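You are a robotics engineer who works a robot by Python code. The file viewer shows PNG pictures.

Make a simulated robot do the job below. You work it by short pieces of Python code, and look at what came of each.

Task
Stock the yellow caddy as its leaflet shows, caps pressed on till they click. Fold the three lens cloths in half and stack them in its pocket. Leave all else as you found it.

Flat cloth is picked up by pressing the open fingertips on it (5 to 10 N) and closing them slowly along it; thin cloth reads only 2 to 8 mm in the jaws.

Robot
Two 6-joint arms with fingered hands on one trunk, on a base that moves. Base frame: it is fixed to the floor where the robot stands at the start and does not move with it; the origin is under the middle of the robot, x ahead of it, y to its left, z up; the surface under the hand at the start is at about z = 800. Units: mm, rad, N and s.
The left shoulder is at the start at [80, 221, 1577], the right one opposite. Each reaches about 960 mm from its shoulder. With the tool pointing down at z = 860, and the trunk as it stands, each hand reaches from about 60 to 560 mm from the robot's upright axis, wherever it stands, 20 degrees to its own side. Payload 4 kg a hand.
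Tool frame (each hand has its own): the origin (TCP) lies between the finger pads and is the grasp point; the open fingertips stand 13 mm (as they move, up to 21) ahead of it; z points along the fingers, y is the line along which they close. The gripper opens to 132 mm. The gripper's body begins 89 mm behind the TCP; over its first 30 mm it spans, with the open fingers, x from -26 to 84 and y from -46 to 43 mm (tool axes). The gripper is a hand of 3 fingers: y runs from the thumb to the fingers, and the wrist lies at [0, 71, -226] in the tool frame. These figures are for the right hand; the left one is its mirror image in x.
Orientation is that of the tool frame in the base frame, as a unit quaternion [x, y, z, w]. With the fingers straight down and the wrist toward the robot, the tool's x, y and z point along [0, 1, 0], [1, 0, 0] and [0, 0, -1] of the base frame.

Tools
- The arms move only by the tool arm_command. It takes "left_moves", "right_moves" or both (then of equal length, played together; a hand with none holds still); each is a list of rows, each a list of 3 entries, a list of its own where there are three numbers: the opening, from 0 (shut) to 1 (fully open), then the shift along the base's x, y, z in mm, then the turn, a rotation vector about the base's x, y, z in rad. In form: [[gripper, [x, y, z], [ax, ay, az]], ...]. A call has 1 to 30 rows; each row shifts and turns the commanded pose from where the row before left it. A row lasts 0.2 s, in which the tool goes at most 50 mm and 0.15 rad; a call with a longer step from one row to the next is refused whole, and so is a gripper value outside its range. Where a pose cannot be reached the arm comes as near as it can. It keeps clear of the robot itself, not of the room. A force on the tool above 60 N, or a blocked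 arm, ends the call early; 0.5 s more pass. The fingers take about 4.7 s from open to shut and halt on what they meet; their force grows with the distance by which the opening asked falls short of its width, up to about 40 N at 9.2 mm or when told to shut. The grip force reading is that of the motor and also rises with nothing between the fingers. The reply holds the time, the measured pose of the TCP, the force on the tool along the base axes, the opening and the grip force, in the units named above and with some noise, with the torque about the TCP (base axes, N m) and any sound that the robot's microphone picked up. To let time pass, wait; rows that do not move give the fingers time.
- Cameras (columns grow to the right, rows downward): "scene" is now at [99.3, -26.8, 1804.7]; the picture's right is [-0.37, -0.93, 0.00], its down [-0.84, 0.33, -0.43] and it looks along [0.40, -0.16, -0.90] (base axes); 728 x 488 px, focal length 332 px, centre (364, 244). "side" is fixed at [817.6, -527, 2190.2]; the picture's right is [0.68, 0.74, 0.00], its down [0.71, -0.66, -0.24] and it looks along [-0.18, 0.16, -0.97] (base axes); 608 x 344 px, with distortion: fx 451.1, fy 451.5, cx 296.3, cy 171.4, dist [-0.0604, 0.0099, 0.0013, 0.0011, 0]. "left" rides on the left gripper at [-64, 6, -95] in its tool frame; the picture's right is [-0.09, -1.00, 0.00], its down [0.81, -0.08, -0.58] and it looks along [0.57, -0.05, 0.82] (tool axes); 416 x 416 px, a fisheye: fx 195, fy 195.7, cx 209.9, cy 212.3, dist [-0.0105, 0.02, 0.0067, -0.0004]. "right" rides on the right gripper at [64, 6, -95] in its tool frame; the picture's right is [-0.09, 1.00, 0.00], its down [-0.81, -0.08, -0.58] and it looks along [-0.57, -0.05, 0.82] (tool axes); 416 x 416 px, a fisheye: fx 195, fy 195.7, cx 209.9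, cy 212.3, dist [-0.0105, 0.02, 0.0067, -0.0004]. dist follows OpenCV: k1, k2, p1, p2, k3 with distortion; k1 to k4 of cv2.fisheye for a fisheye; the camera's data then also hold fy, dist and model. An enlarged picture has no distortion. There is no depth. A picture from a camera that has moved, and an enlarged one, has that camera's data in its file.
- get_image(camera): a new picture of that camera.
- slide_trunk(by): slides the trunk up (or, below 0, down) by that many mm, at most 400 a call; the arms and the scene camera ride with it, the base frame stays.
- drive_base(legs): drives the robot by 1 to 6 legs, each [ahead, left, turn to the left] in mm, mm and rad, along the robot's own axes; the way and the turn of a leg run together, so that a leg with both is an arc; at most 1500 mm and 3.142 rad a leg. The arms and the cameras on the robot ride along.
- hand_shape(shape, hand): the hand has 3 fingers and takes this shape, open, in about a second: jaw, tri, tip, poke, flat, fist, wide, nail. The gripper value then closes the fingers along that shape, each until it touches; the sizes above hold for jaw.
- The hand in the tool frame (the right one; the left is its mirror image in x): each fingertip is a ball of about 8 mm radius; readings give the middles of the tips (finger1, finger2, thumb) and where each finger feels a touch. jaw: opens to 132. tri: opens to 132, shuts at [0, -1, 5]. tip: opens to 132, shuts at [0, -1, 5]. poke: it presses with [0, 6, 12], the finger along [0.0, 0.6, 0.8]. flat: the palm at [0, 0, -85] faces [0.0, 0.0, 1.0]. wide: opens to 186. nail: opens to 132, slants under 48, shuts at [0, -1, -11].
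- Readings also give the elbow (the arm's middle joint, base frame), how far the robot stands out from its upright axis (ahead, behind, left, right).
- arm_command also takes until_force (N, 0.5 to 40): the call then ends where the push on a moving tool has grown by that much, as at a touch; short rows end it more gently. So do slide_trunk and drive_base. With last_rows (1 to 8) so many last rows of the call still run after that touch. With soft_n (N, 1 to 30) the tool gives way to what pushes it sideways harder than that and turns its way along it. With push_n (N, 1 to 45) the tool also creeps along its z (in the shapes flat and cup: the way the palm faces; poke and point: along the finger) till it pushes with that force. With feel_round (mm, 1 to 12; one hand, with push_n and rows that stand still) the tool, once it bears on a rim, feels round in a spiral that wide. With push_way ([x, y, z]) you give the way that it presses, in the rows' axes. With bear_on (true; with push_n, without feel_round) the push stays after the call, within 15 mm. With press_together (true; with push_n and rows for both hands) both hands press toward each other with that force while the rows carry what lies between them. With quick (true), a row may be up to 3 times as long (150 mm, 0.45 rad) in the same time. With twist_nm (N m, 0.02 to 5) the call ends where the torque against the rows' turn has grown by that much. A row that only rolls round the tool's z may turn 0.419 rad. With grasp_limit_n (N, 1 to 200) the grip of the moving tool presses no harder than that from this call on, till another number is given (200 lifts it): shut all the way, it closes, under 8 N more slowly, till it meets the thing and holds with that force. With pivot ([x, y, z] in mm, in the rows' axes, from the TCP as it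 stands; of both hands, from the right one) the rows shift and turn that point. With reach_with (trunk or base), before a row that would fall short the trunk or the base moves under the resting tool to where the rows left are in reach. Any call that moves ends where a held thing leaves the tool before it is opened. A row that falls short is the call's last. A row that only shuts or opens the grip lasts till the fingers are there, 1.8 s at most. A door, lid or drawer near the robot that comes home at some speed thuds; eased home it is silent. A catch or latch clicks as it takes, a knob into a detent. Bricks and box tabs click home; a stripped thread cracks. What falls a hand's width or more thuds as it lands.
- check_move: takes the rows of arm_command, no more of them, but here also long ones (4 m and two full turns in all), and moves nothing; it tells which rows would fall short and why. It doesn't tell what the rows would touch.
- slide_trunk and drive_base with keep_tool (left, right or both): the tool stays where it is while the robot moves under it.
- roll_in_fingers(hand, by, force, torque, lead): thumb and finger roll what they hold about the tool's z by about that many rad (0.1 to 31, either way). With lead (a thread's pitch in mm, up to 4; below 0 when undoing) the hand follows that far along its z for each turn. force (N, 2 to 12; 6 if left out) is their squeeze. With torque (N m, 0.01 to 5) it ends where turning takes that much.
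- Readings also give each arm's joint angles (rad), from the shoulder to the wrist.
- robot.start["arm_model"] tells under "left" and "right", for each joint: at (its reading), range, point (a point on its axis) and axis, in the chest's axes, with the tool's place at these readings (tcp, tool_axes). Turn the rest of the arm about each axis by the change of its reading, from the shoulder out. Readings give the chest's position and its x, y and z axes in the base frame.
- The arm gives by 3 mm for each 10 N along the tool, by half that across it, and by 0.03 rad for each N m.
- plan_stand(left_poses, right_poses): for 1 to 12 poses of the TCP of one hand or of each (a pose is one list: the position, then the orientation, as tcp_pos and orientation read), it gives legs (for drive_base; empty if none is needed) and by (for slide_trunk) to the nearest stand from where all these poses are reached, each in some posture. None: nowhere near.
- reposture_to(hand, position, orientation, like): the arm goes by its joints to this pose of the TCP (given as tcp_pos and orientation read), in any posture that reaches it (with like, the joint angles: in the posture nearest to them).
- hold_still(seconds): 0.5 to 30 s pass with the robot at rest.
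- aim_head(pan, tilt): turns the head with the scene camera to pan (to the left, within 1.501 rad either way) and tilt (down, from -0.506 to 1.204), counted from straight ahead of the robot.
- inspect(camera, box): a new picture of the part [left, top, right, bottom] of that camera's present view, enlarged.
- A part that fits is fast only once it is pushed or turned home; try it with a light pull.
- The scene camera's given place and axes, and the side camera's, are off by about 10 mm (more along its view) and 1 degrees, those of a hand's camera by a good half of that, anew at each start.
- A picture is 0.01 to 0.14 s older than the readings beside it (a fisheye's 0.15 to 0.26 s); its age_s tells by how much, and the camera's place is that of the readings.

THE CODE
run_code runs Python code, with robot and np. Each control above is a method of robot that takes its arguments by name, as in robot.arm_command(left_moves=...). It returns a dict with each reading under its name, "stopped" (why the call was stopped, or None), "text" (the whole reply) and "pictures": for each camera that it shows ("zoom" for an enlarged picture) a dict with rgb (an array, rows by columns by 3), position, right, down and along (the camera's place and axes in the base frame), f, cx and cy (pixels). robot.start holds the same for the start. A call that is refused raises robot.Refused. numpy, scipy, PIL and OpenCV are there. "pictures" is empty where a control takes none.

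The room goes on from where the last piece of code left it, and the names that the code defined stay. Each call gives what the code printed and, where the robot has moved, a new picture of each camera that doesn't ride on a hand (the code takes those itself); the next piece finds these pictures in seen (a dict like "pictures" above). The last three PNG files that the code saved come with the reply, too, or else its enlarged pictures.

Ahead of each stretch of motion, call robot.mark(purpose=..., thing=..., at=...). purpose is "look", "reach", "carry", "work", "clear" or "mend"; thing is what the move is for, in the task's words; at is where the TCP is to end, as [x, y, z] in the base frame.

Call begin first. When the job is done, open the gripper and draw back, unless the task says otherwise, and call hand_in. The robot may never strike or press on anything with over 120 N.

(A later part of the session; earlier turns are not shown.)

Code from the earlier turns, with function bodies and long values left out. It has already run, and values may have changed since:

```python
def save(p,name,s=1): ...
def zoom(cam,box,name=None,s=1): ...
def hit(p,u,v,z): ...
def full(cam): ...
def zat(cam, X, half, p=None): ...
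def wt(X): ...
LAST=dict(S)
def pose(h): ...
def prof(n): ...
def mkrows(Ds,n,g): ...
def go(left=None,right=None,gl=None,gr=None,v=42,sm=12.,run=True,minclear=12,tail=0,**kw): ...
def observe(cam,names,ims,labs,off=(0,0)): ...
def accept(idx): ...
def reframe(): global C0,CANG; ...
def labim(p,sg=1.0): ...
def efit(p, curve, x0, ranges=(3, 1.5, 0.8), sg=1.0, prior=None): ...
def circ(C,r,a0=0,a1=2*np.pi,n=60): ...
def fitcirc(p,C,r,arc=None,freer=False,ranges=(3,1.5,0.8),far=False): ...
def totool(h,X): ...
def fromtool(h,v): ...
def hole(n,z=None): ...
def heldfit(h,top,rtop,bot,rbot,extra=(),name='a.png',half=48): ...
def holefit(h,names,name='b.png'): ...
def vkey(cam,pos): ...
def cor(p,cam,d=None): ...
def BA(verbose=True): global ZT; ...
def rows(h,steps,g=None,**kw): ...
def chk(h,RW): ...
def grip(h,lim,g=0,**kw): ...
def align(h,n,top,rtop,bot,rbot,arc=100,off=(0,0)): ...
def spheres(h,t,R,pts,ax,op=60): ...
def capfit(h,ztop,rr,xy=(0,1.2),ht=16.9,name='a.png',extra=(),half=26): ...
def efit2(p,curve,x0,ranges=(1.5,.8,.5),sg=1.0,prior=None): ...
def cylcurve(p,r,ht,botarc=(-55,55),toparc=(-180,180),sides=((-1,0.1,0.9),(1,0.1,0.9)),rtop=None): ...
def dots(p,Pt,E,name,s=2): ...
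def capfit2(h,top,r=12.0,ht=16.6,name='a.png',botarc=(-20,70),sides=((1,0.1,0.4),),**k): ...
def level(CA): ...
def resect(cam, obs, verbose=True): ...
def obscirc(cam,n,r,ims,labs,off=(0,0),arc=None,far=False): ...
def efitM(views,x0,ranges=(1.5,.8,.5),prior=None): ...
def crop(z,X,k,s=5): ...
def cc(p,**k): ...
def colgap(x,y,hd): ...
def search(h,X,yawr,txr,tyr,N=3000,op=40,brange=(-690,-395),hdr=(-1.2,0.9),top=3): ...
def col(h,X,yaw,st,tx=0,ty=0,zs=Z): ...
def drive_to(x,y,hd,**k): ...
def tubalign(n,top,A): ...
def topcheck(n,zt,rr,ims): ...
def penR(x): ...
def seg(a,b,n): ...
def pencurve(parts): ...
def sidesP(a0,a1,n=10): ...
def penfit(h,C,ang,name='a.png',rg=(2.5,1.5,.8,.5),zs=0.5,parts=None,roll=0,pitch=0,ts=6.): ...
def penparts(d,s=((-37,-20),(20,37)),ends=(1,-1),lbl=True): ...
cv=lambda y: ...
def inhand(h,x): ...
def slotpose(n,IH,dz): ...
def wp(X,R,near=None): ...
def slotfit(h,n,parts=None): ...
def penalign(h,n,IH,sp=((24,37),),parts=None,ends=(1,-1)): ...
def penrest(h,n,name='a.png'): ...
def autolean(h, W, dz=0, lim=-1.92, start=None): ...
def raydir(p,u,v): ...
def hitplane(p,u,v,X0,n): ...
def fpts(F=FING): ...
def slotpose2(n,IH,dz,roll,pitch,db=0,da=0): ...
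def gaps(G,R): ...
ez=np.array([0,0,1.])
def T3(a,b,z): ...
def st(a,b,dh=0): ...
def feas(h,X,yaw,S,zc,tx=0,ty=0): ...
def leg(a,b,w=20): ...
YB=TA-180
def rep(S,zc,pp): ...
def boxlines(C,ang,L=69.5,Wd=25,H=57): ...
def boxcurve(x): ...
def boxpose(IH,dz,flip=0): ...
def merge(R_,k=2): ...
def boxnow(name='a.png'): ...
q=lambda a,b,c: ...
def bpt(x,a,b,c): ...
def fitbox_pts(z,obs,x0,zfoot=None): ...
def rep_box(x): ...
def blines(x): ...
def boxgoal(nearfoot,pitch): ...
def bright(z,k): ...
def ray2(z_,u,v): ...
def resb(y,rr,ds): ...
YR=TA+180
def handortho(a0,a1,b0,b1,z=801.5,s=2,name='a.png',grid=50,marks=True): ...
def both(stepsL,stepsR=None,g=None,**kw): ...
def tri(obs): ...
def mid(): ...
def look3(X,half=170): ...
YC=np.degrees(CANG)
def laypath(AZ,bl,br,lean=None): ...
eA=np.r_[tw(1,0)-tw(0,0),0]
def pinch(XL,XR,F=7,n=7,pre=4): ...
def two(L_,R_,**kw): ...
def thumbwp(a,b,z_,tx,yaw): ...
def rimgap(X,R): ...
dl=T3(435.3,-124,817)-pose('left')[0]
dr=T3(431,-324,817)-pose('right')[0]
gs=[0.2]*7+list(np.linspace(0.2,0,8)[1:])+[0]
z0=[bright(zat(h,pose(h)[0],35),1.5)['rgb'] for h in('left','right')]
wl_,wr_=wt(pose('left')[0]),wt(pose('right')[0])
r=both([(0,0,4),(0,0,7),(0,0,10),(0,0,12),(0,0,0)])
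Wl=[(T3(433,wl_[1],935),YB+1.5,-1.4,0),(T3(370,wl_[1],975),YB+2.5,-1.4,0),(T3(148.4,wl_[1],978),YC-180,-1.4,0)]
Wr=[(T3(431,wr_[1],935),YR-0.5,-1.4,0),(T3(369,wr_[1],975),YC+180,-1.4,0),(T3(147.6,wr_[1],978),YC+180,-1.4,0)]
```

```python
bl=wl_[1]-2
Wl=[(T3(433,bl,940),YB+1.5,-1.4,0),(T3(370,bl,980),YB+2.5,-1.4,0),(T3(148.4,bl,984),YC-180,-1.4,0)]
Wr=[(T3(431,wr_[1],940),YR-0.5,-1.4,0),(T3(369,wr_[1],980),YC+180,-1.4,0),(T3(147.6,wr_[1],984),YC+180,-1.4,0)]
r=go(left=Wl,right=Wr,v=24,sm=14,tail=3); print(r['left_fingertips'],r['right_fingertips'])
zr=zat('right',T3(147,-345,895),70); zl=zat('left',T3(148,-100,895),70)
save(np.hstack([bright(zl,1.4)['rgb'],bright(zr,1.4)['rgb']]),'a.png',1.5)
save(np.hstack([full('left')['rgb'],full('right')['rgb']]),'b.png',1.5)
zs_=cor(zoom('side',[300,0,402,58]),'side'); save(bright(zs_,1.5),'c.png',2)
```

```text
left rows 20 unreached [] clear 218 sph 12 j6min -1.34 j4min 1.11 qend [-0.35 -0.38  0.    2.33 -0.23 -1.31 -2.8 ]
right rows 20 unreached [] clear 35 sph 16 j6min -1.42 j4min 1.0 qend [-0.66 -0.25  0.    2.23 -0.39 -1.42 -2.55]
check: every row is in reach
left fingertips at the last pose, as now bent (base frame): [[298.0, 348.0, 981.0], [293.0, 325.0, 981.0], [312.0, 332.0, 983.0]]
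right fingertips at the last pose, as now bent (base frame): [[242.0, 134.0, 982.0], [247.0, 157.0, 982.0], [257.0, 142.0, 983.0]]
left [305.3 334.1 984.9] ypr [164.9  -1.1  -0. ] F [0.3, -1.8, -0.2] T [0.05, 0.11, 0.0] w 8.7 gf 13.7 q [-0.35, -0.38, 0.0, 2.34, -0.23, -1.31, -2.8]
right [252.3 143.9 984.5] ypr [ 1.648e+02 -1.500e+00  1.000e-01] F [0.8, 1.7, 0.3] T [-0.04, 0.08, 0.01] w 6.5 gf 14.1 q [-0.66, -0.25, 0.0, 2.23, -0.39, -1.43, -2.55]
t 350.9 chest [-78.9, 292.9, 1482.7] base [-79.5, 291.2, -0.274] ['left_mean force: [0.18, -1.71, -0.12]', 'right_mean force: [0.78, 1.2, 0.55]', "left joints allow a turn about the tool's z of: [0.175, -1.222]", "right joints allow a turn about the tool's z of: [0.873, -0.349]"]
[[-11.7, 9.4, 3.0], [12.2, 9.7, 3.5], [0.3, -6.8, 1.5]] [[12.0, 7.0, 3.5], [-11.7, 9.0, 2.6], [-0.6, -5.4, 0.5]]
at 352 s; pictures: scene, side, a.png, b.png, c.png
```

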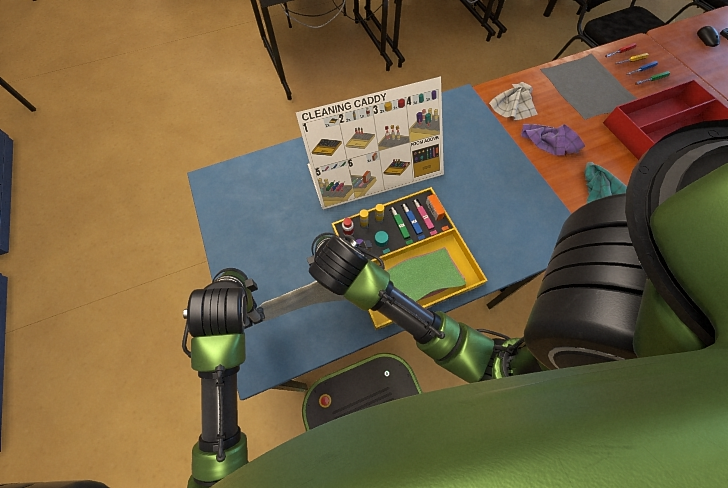

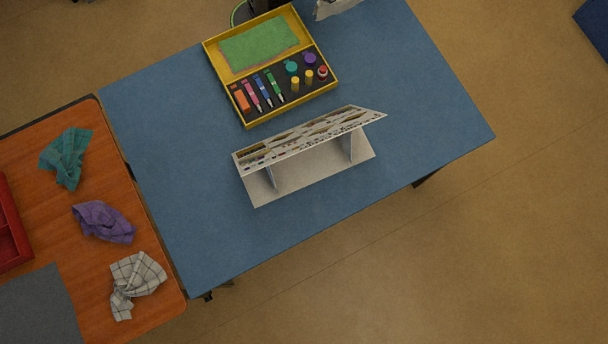

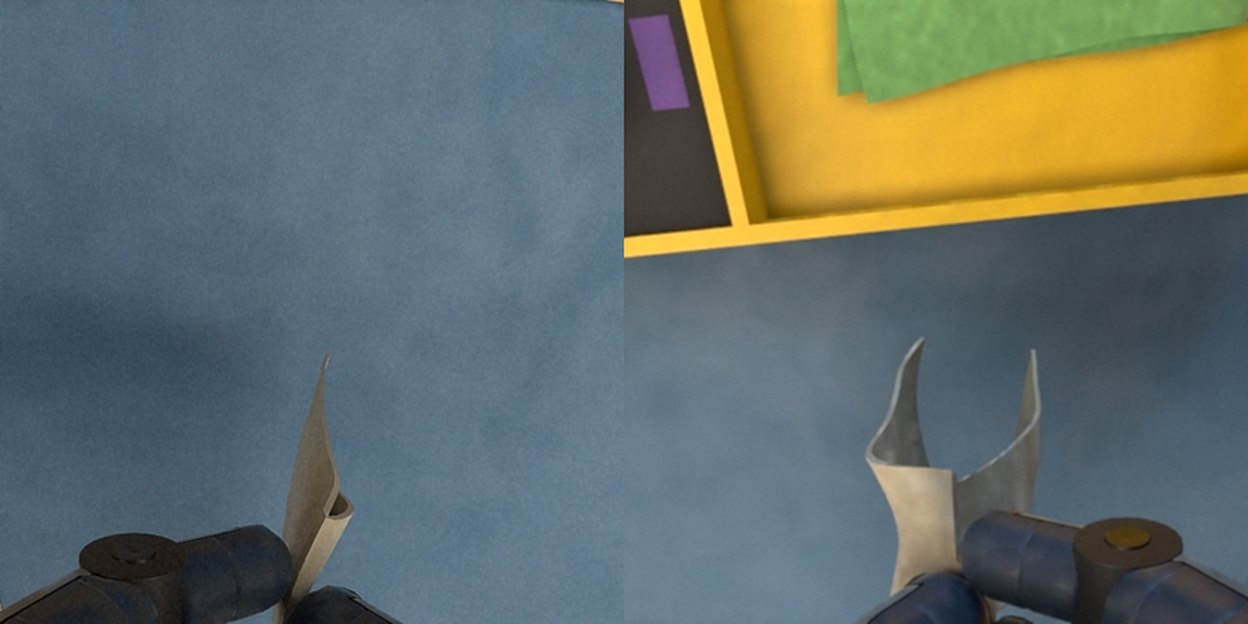

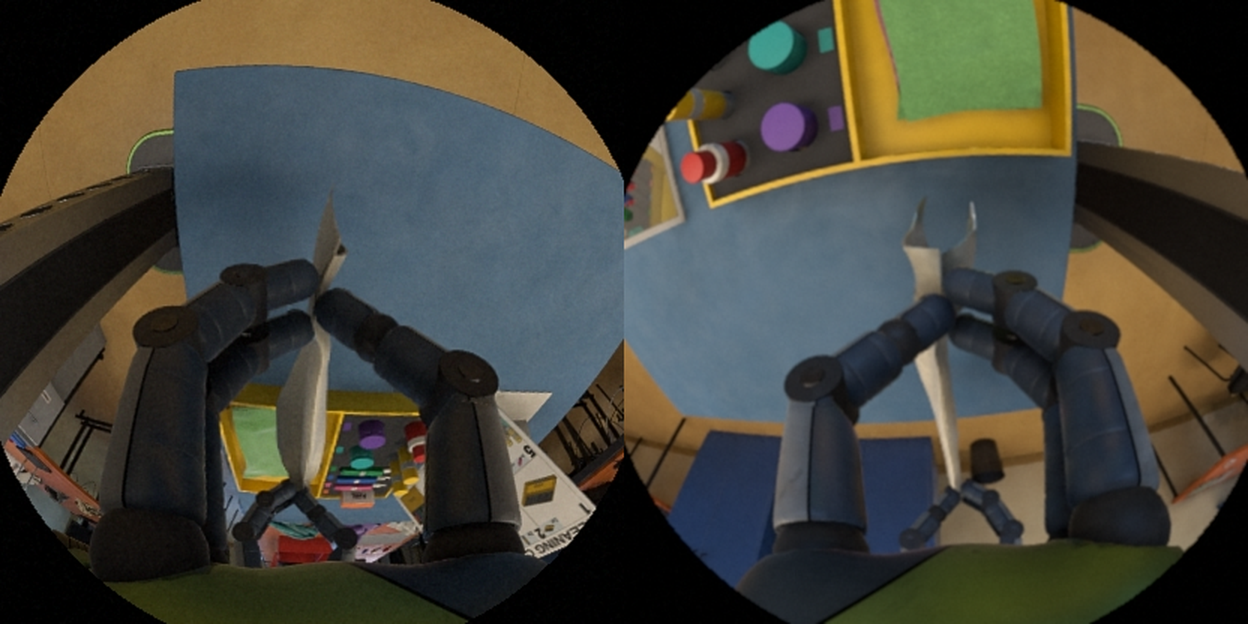

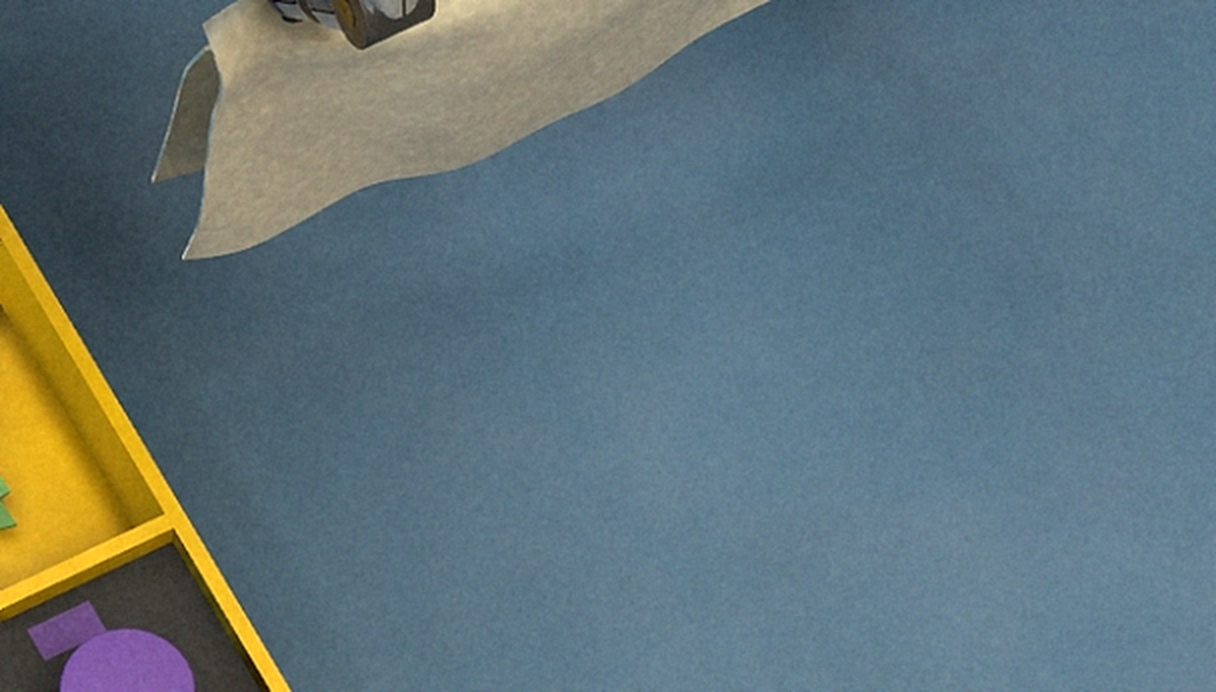

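```python
print('far R',tri([(zs_,183/2,260/2),(zr,(922-624)/1.5,337/1.5)]),'near R',tri([(zs_,151/2,182/2),(zr,(1032-624)/1.5,349/1.5)]),'L',np.r_[wt(hit(zl,328/1.5,354/1.5,858))].round(1))
print(wt(pose('left')[0]),wt(pose('right')[0]))
b0=wt(LAST['robot x, y, heading']); SQ=st(-222,b0[1]+(-541.5)-mid()[1])
robot.mark(purpose='carry',thing='cream lens cloth',at=[float(v) for v in T3(68,-640,851)])
r=drive_to(SQ[0],SQ[1],LAST['robot x, y, heading'][2])
print(wt(pose('left')[0]),wt(pose('right')[0]),wt(LAST['robot x, y, heading']))
look3(T3(120,-545,870))
```

```text
far R (array([ 151.6, -351.8,  876.5]), [np.float64(0.6), np.float64(0.8)]) near R (array([ 117.8, -342.6,  862.5]), [np.float64(1.0), np.float64(1.4)]) L [156.2 -96.6]
[ 149.31130416 -126.42244441] [ 147.59395776 -323.8612722 ]
leg [  -7.4 -316.5] 0.0
left [215.   42.5 984.6] ypr [165.   -1.2   0.2] F [0.1, -1.8, -0.3] T [0.06, 0.06, 0.02] w 8.7 gf 14.0 q [-0.35, -0.38, 0.0, 2.34, -0.23, -1.31, -2.8]
right [ 162.6 -148.2  984.9] ypr [165.   -1.4   0.2] F [1.1, 0.7, -0.3] T [0.12, 0.09, 0.02] w 6.5 gf 14.3 q [-0.66, -0.25, 0.0, 2.23, -0.39, -1.43, -2.55]
t 354.0 chest [-168.8, 0.8, 1482.7] base [-169.6, -3.5, -0.268] []
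[ 137.94506773 -431.47237257] [ 136.9370996  -629.23797625] [-221.46221997 -575.90076847]
at 354 s; pictures: scene, side, a.png, b.png, c.png
```

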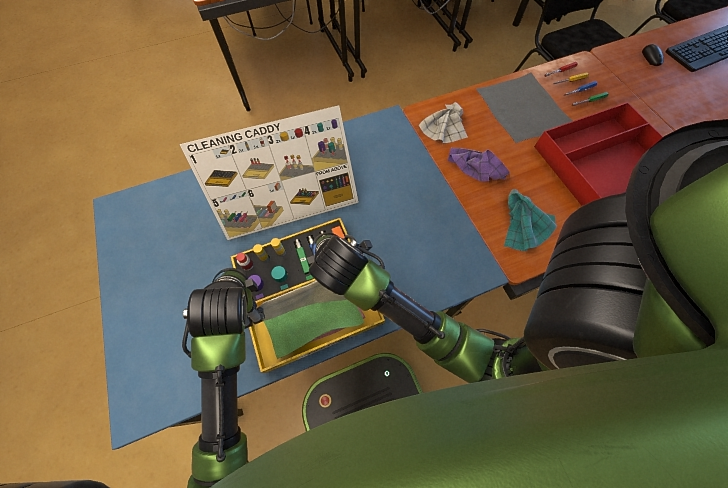

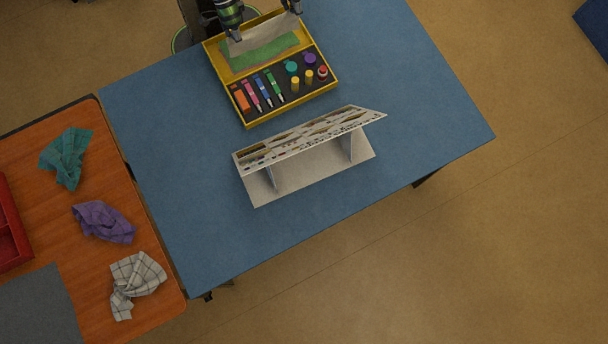

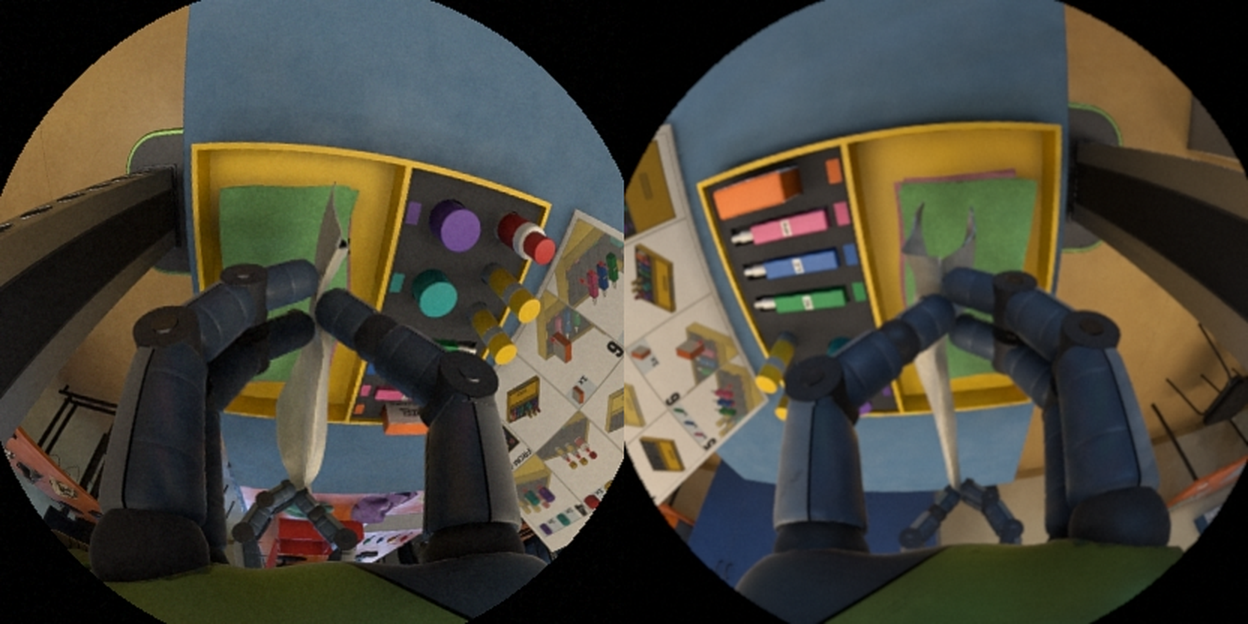

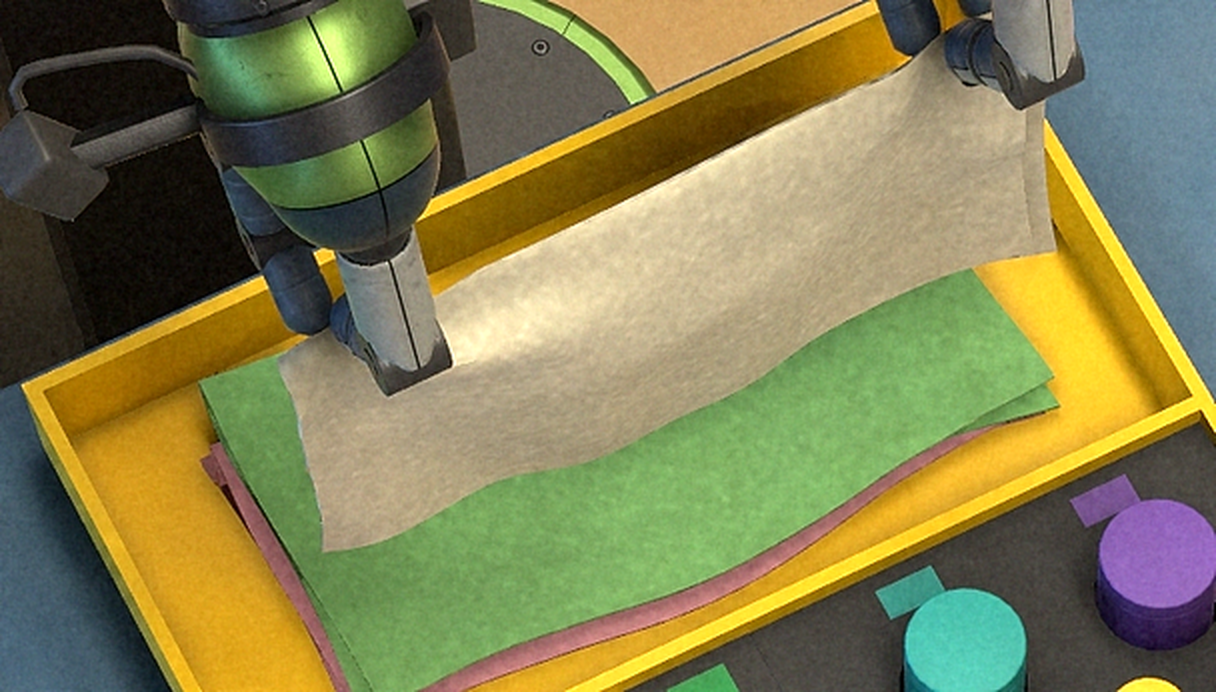

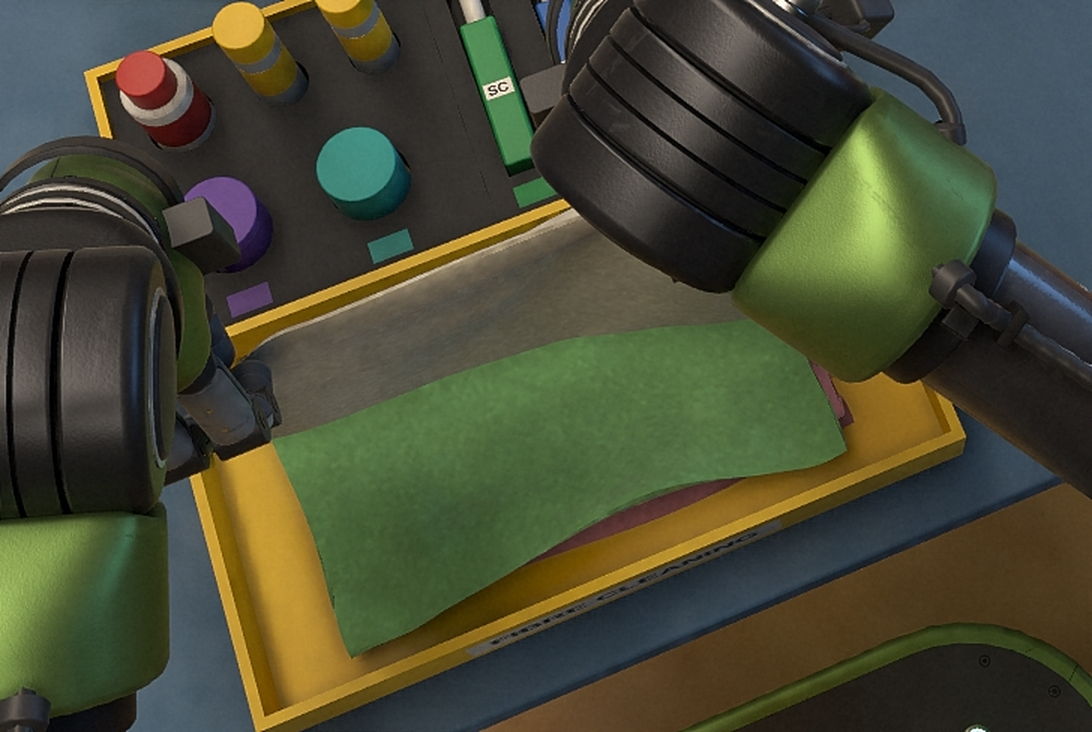

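```python
def syncrows(PL,PR,n,sm=1.2):
    PL=np.vstack([pose('left')[0]]+PL); PR=np.vstack([pose('right')[0]]+PR)
    s=np.r_[0,np.cumsum(np.maximum(np.linalg.norm(np.diff(PL,axis=0),axis=1),np.linalg.norm(np.diff(PR,axis=0),axis=1)))]
    u=prof(n)*s[-1]; f=lambda P:np.diff(np.stack([np.interp(u,s,P[:,i]) for i in range(3)],1),axis=0)
    return [tuple(d) for d in f(PL)],[tuple(d) for d in f(PR)]
AL=[(165,963),(177,948),(175,941),(166,935),(156,929),(140,916),(112,892)]
AR=[(178,963),(197,946),(194,938),(176,936),(158,930),(140,916),(112,892)]
PL=[T3(a+0.4,-443.8,z_) for a,z_ in AL]; PR=[T3(a-0.4,-443.8-np.sqrt(196.5**2-(a-al)**2),z_) for (a,z_),(al,_) in zip(AR,AL)]
sl,sr=syncrows(PL,PR,17)
r=both(sl+[(0,0,0)]*2,sr+[(0,0,0)]*2)
look3(T3(130,-545,830))
```

```text
left [186.7  34.5 892.5] ypr [165.   -1.1  -0. ] F [0.2, -0.9, -0.1] T [-0.02, 0.06, 0.0] w 8.7 gf 13.9 q [-0.45, -0.47, 0.0, 2.12, -0.33, -1.04, -2.61]
right [ 134.3 -154.8  891.8] ypr [165.   -1.4   0.2] F [1.0, 0.3, 0.5] T [0.1, 0.13, 0.01] w 6.2 gf 14.0 q [-0.69, -0.37, 0.0, 2.05, -0.44, -1.17, -2.4]
t 358.0 chest [-170.2, -2.8, 1482.7] base [-170.1, -6.1, -0.271] ['left_mean force: [0.23, -0.95, -0.24]', 'right_mean force: [0.7, 0.5, 0.12]', "left joints allow a turn about the tool's z of: [0.175, -1.396]", "right joints allow a turn about the tool's z of: [1.222, -0.349]"]
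at 358 s; pictures: scene, side, a.png, b.png, c.png
```

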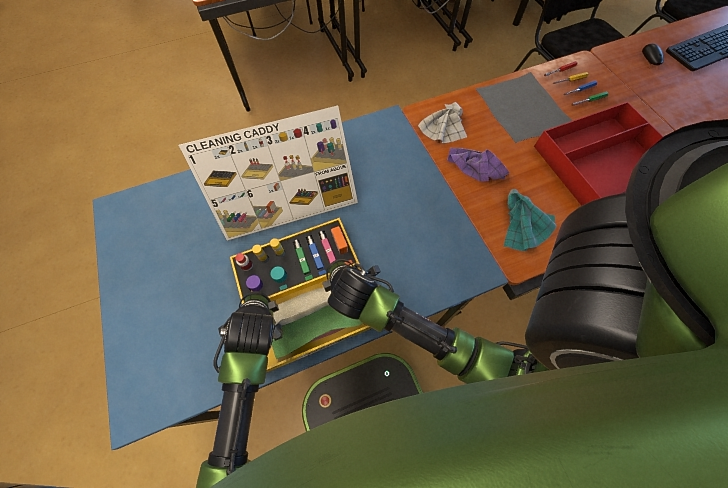

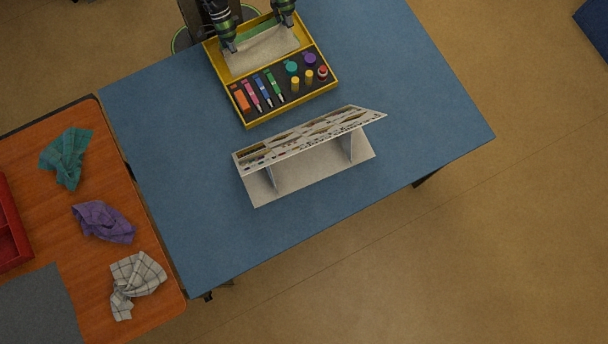

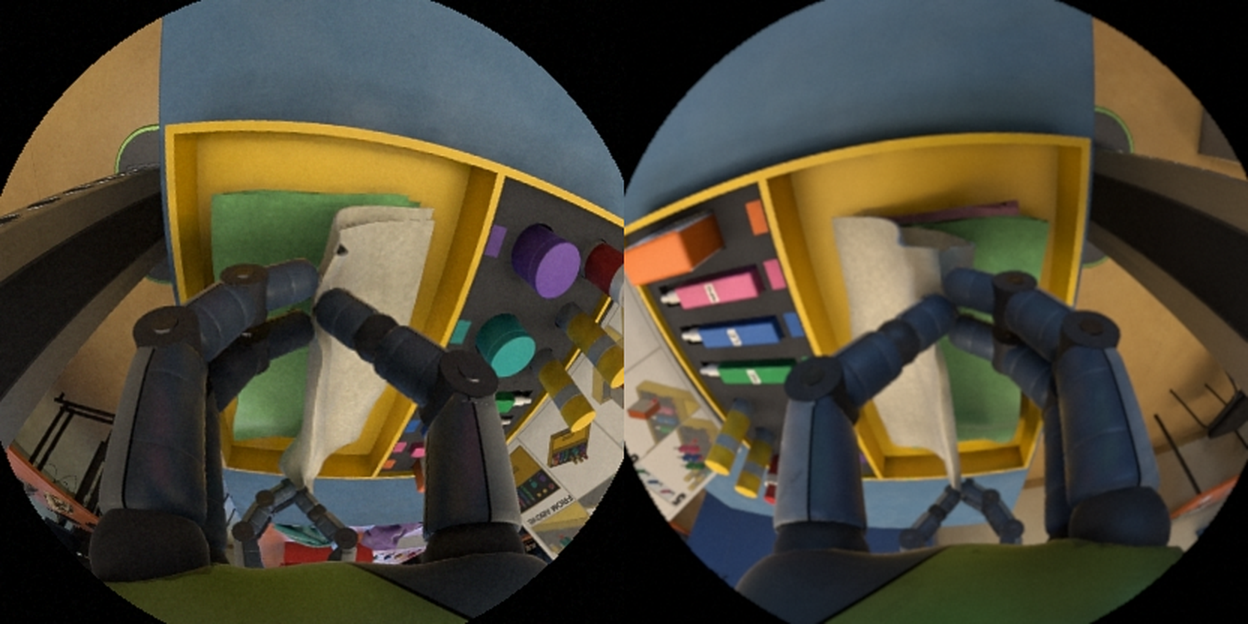

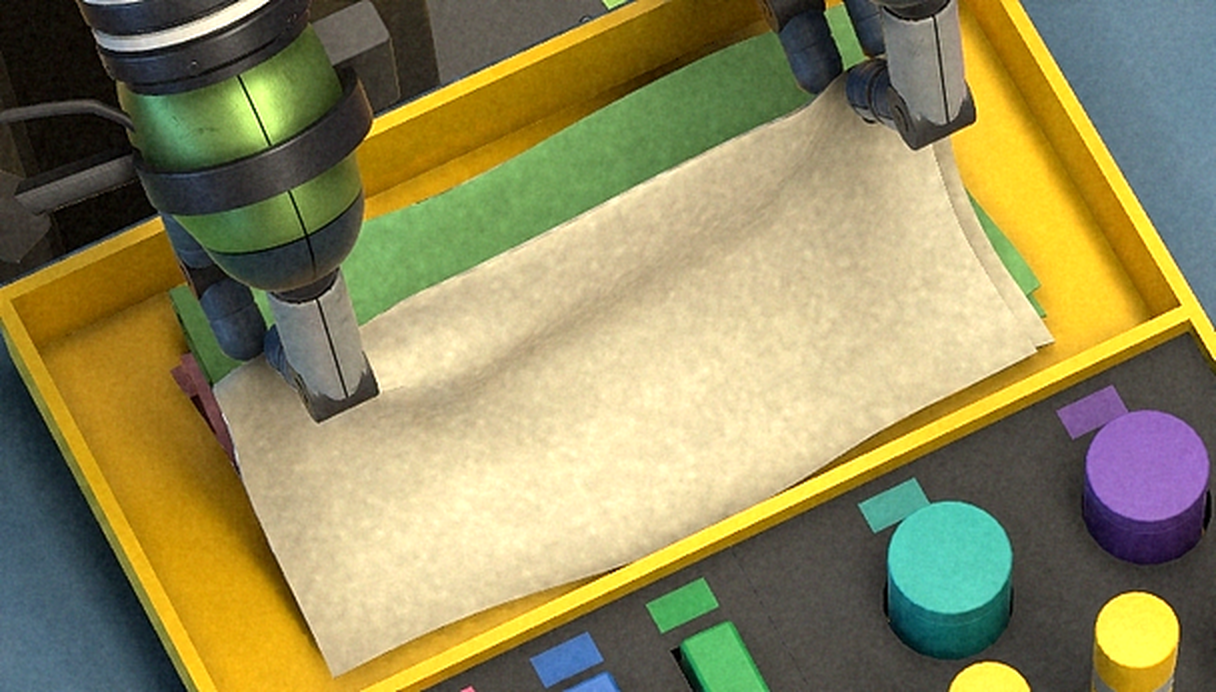

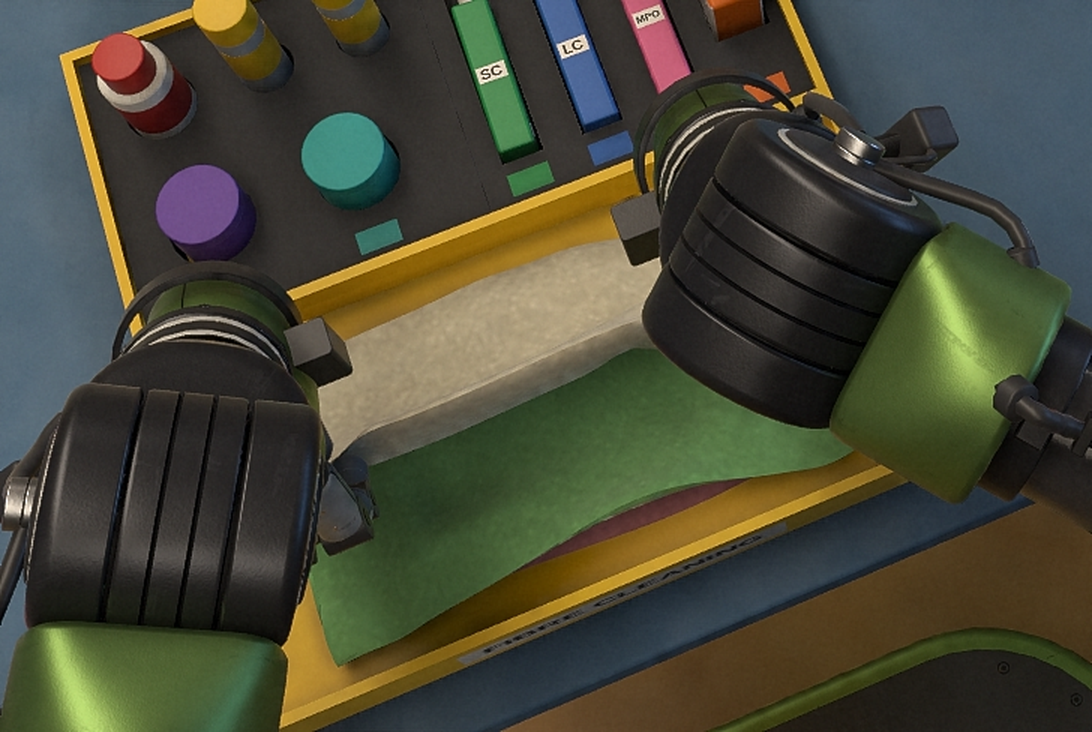

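```python
zr=zat('right',T3(135,-660,835),50); save(bright(zr,1.7),'a.png',2.2)
zl=zat('left',T3(125,-620,835),70); save(bright(zl,1.7),'b.png',2.2)
```

```text
at 358 s; pictures: a.png, b.png
```

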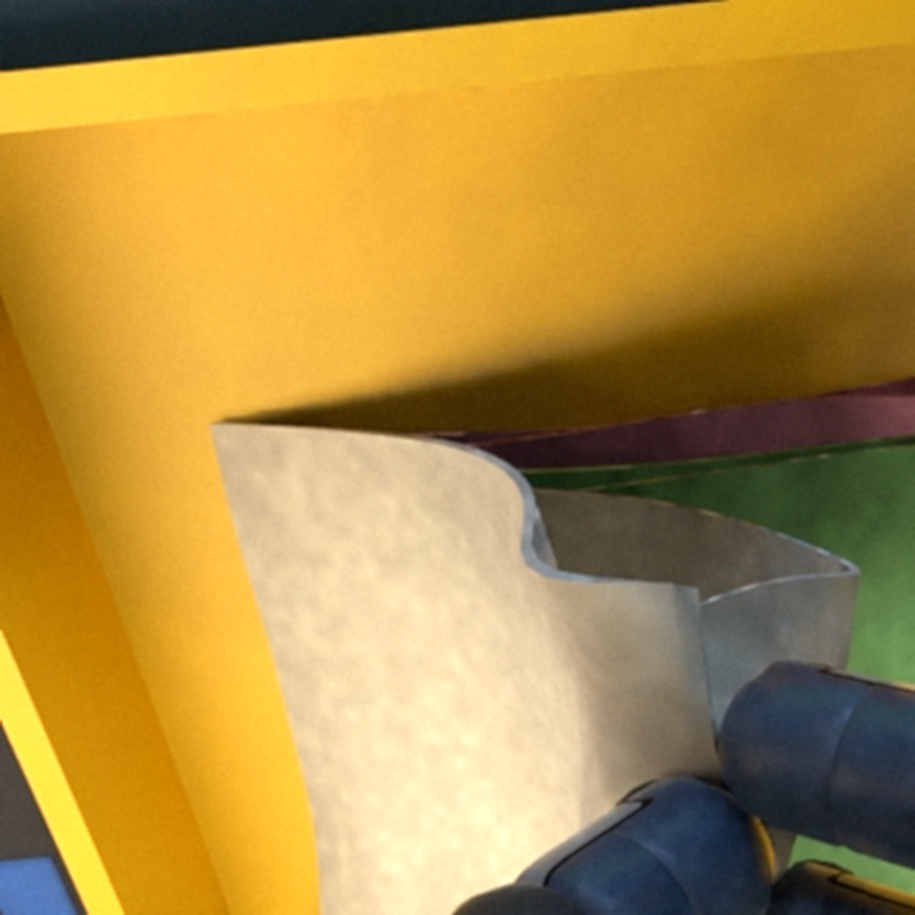

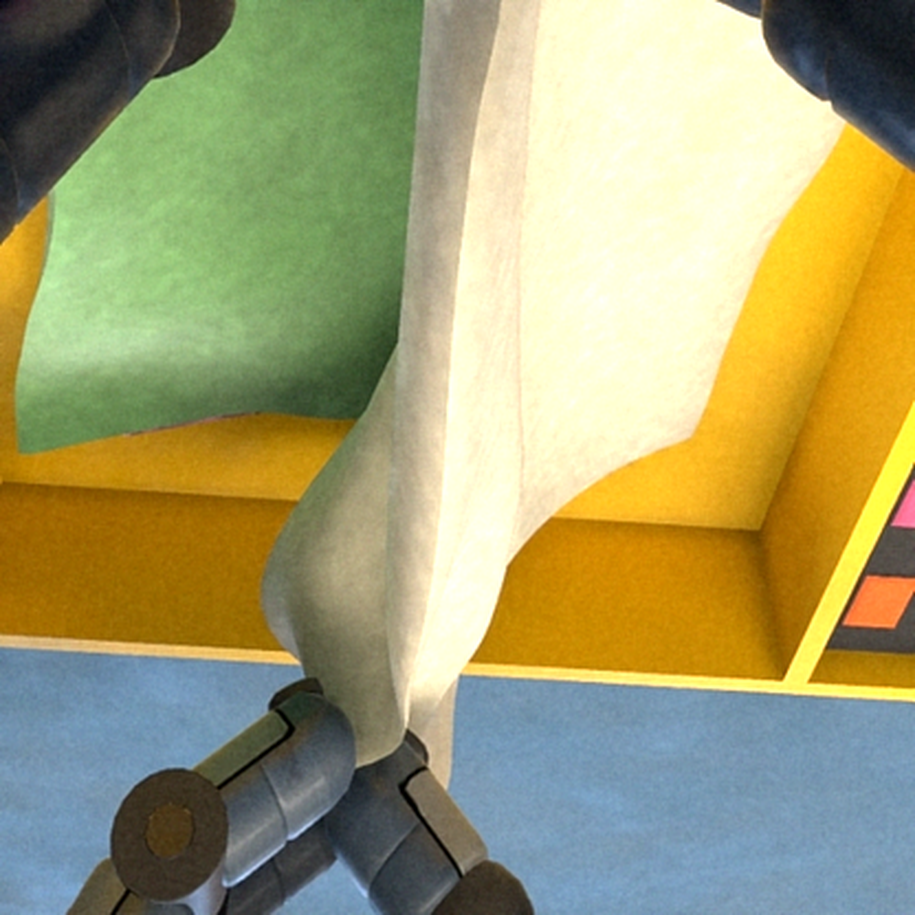

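```python
AZ=[(86,869),(67,853)]
sl,sr=syncrows([T3(a+0.4,-443.2,z_) for a,z_ in AZ],[T3(a-0.4,-639.4,z_) for a,z_ in AZ],6)
r=both(sl+[(0,0,0)]*2,sr+[(0,0,0)]*2)
look3(T3(115,-545,830))
handortho(10,220,-720,-370,z=818,s=1.8,marks=False,name='c.png')
```

```text
left [143.6  49.5 853.3] ypr [165.2  -1.1  -0. ] F [0.2, -0.8, -0.4] T [-0.04, 0.05, -0.01] w 8.7 gf 13.7 q [-0.55, -0.57, 0.0, 2.06, -0.43, -0.93, -2.42]
right [  91.5 -139.9  853. ] ypr [165.   -1.4   0.2] F [1.1, 0.5, 0.7] T [0.08, 0.15, 0.03] w 6.2 gf 14.5 q [-0.83, -0.44, 0.0, 1.99, -0.54, -1.11, -2.18]
t 359.6 chest [-170.7, -2.6, 1482.7] base [-170.1, -6.1, -0.271] ['left_mean force: [0.04, -1.05, -0.14]', 'right_mean force: [1.04, 0.4, 0.67]', "left joints allow a turn about the tool's z of: [0.175, -1.571]", "right joints allow a turn about the tool's z of: [1.396, -0.524]"]
at 360 s; pictures: scene, side, a.png, b.png, c.png
```

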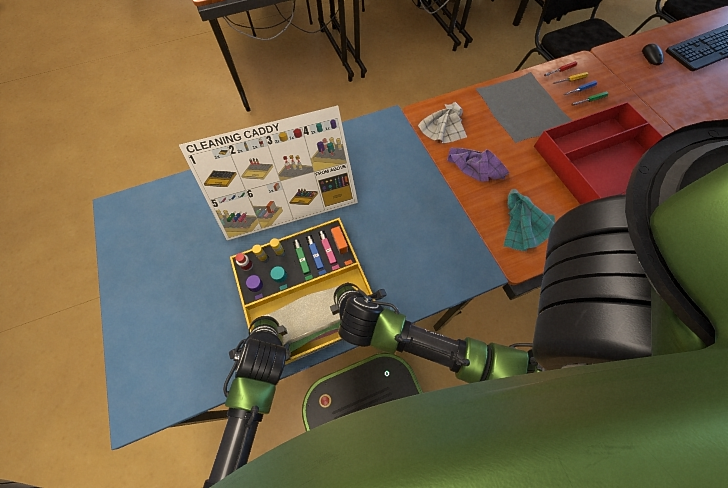

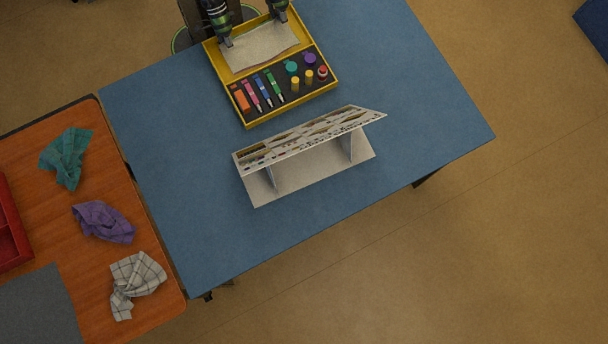

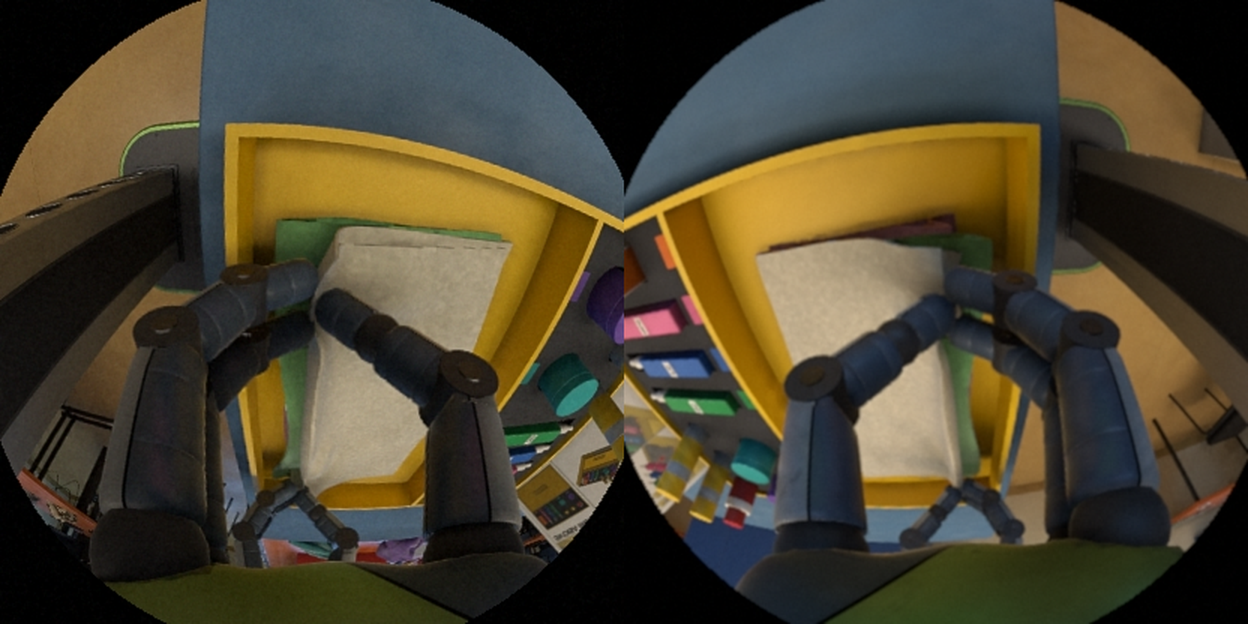

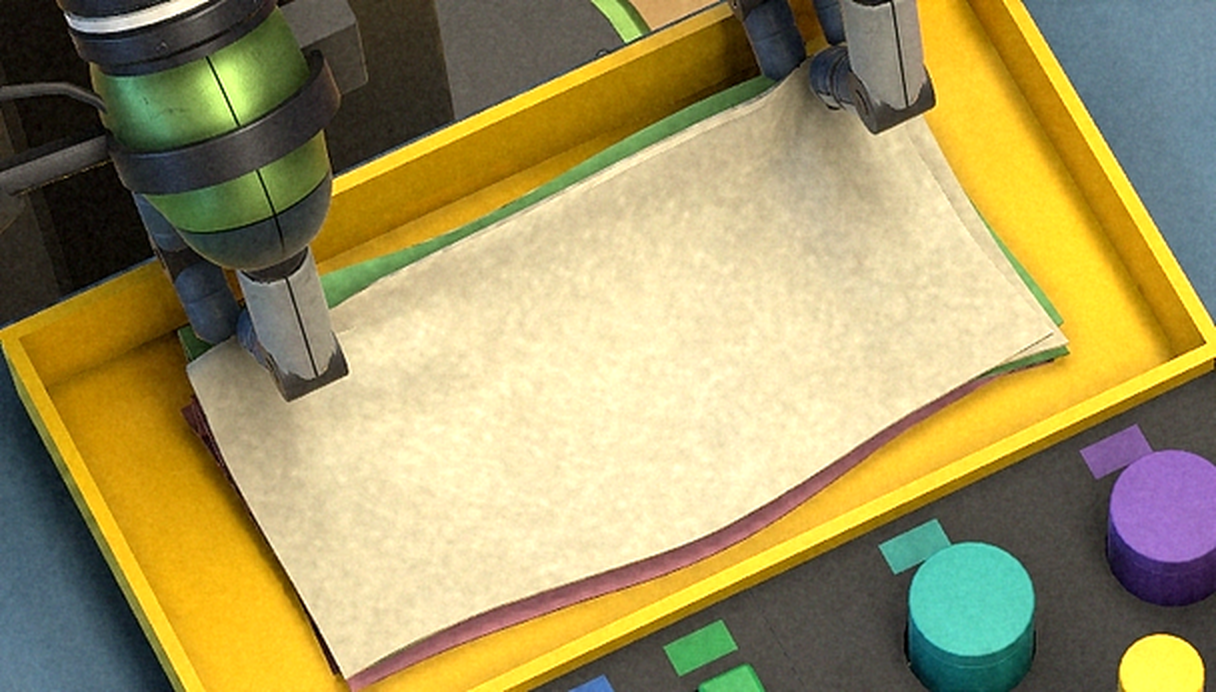

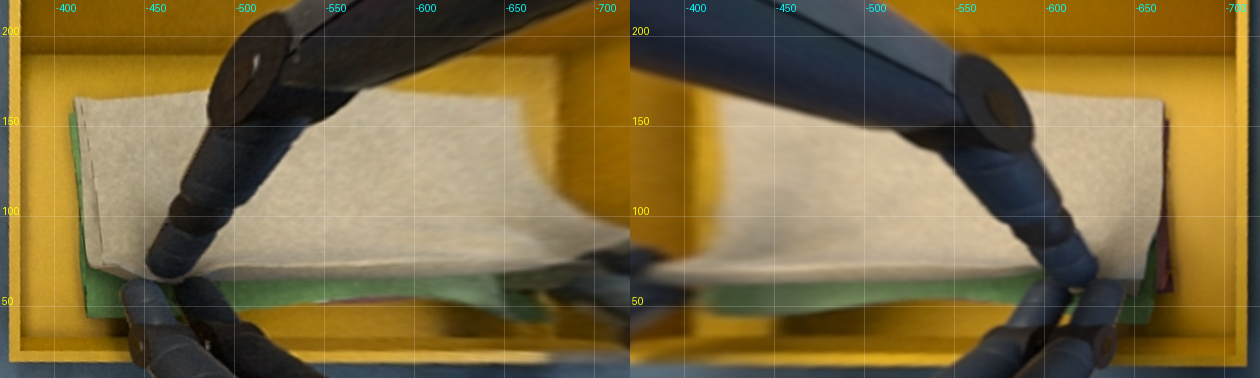

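```python
robot.mark(purpose='clear',thing='cream lens cloth',at=[float(v) for v in T3(62,-640,856)])
r=both([-eA*1.0+ez*0.2]*5+[(0,0,0)]*2,g=[0.08,0.12,0.16,0.2,0.2,0.2,0.2]); print(r['left_fingertips'],r['right_fingertips'])
zl=zat('left',T3(90,-425,828),65); zr=zat('right',T3(90,-655,828),65)
save(np.hstack([bright(zl,1.5)['rgb'],bright(zr,1.5)['rgb']]),'a.png',1.5)
zl2=zat('left',T3(80,-600,828),70); zr2=zat('right',T3(80,-480,828),70)
save(np.hstack([bright(zl2,1.5)['rgb'],bright(zr2,1.5)['rgb']]),'b.png',1.5)
save(bright(zat('side',T3(105,-545,830),110),1.5),'c.png',2)
```

```text
left [138.5  51.6 854.2] ypr [165.   -1.1  -0. ] F [0.4, -0.1, 0.2] T [0.03, 0.06, -0.01] w 26.4 gf 0.1 q [-0.56, -0.58, 0.0, 2.07, -0.44, -0.94, -2.4]
right [  87.  -137.9  854.2] ypr [ 1.65e+02 -1.50e+00  1.00e-01] F [0.3, -1.2, 0.5] T [0.19, 0.06, 0.02] w 26.7 gf 0.1 q [-0.85, -0.45, 0.0, 2.0, -0.55, -1.12, -2.17]
t 361.8 chest [-170.6, -2.6, 1482.7] base [-170.1, -6.1, -0.271] ['left_mean force: [0.42, -0.14, 0.03]', 'right_mean force: [0.19, -1.09, 0.43]', "left joints allow a turn about the tool's z of: [0.349, -1.571]", "right joints allow a turn about the tool's z of: [1.222, -0.524]"]
[[-11.9, 21.8, 5.1], [11.8, 21.3, 5.0], [-0.2, -22.8, 4.0]] [[11.6, 21.5, 5.0], [-12.5, 21.1, 4.4], [0.2, -21.2, 4.0]]
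at 362 s; pictures: scene, side, a.png, b.png, c.png
```

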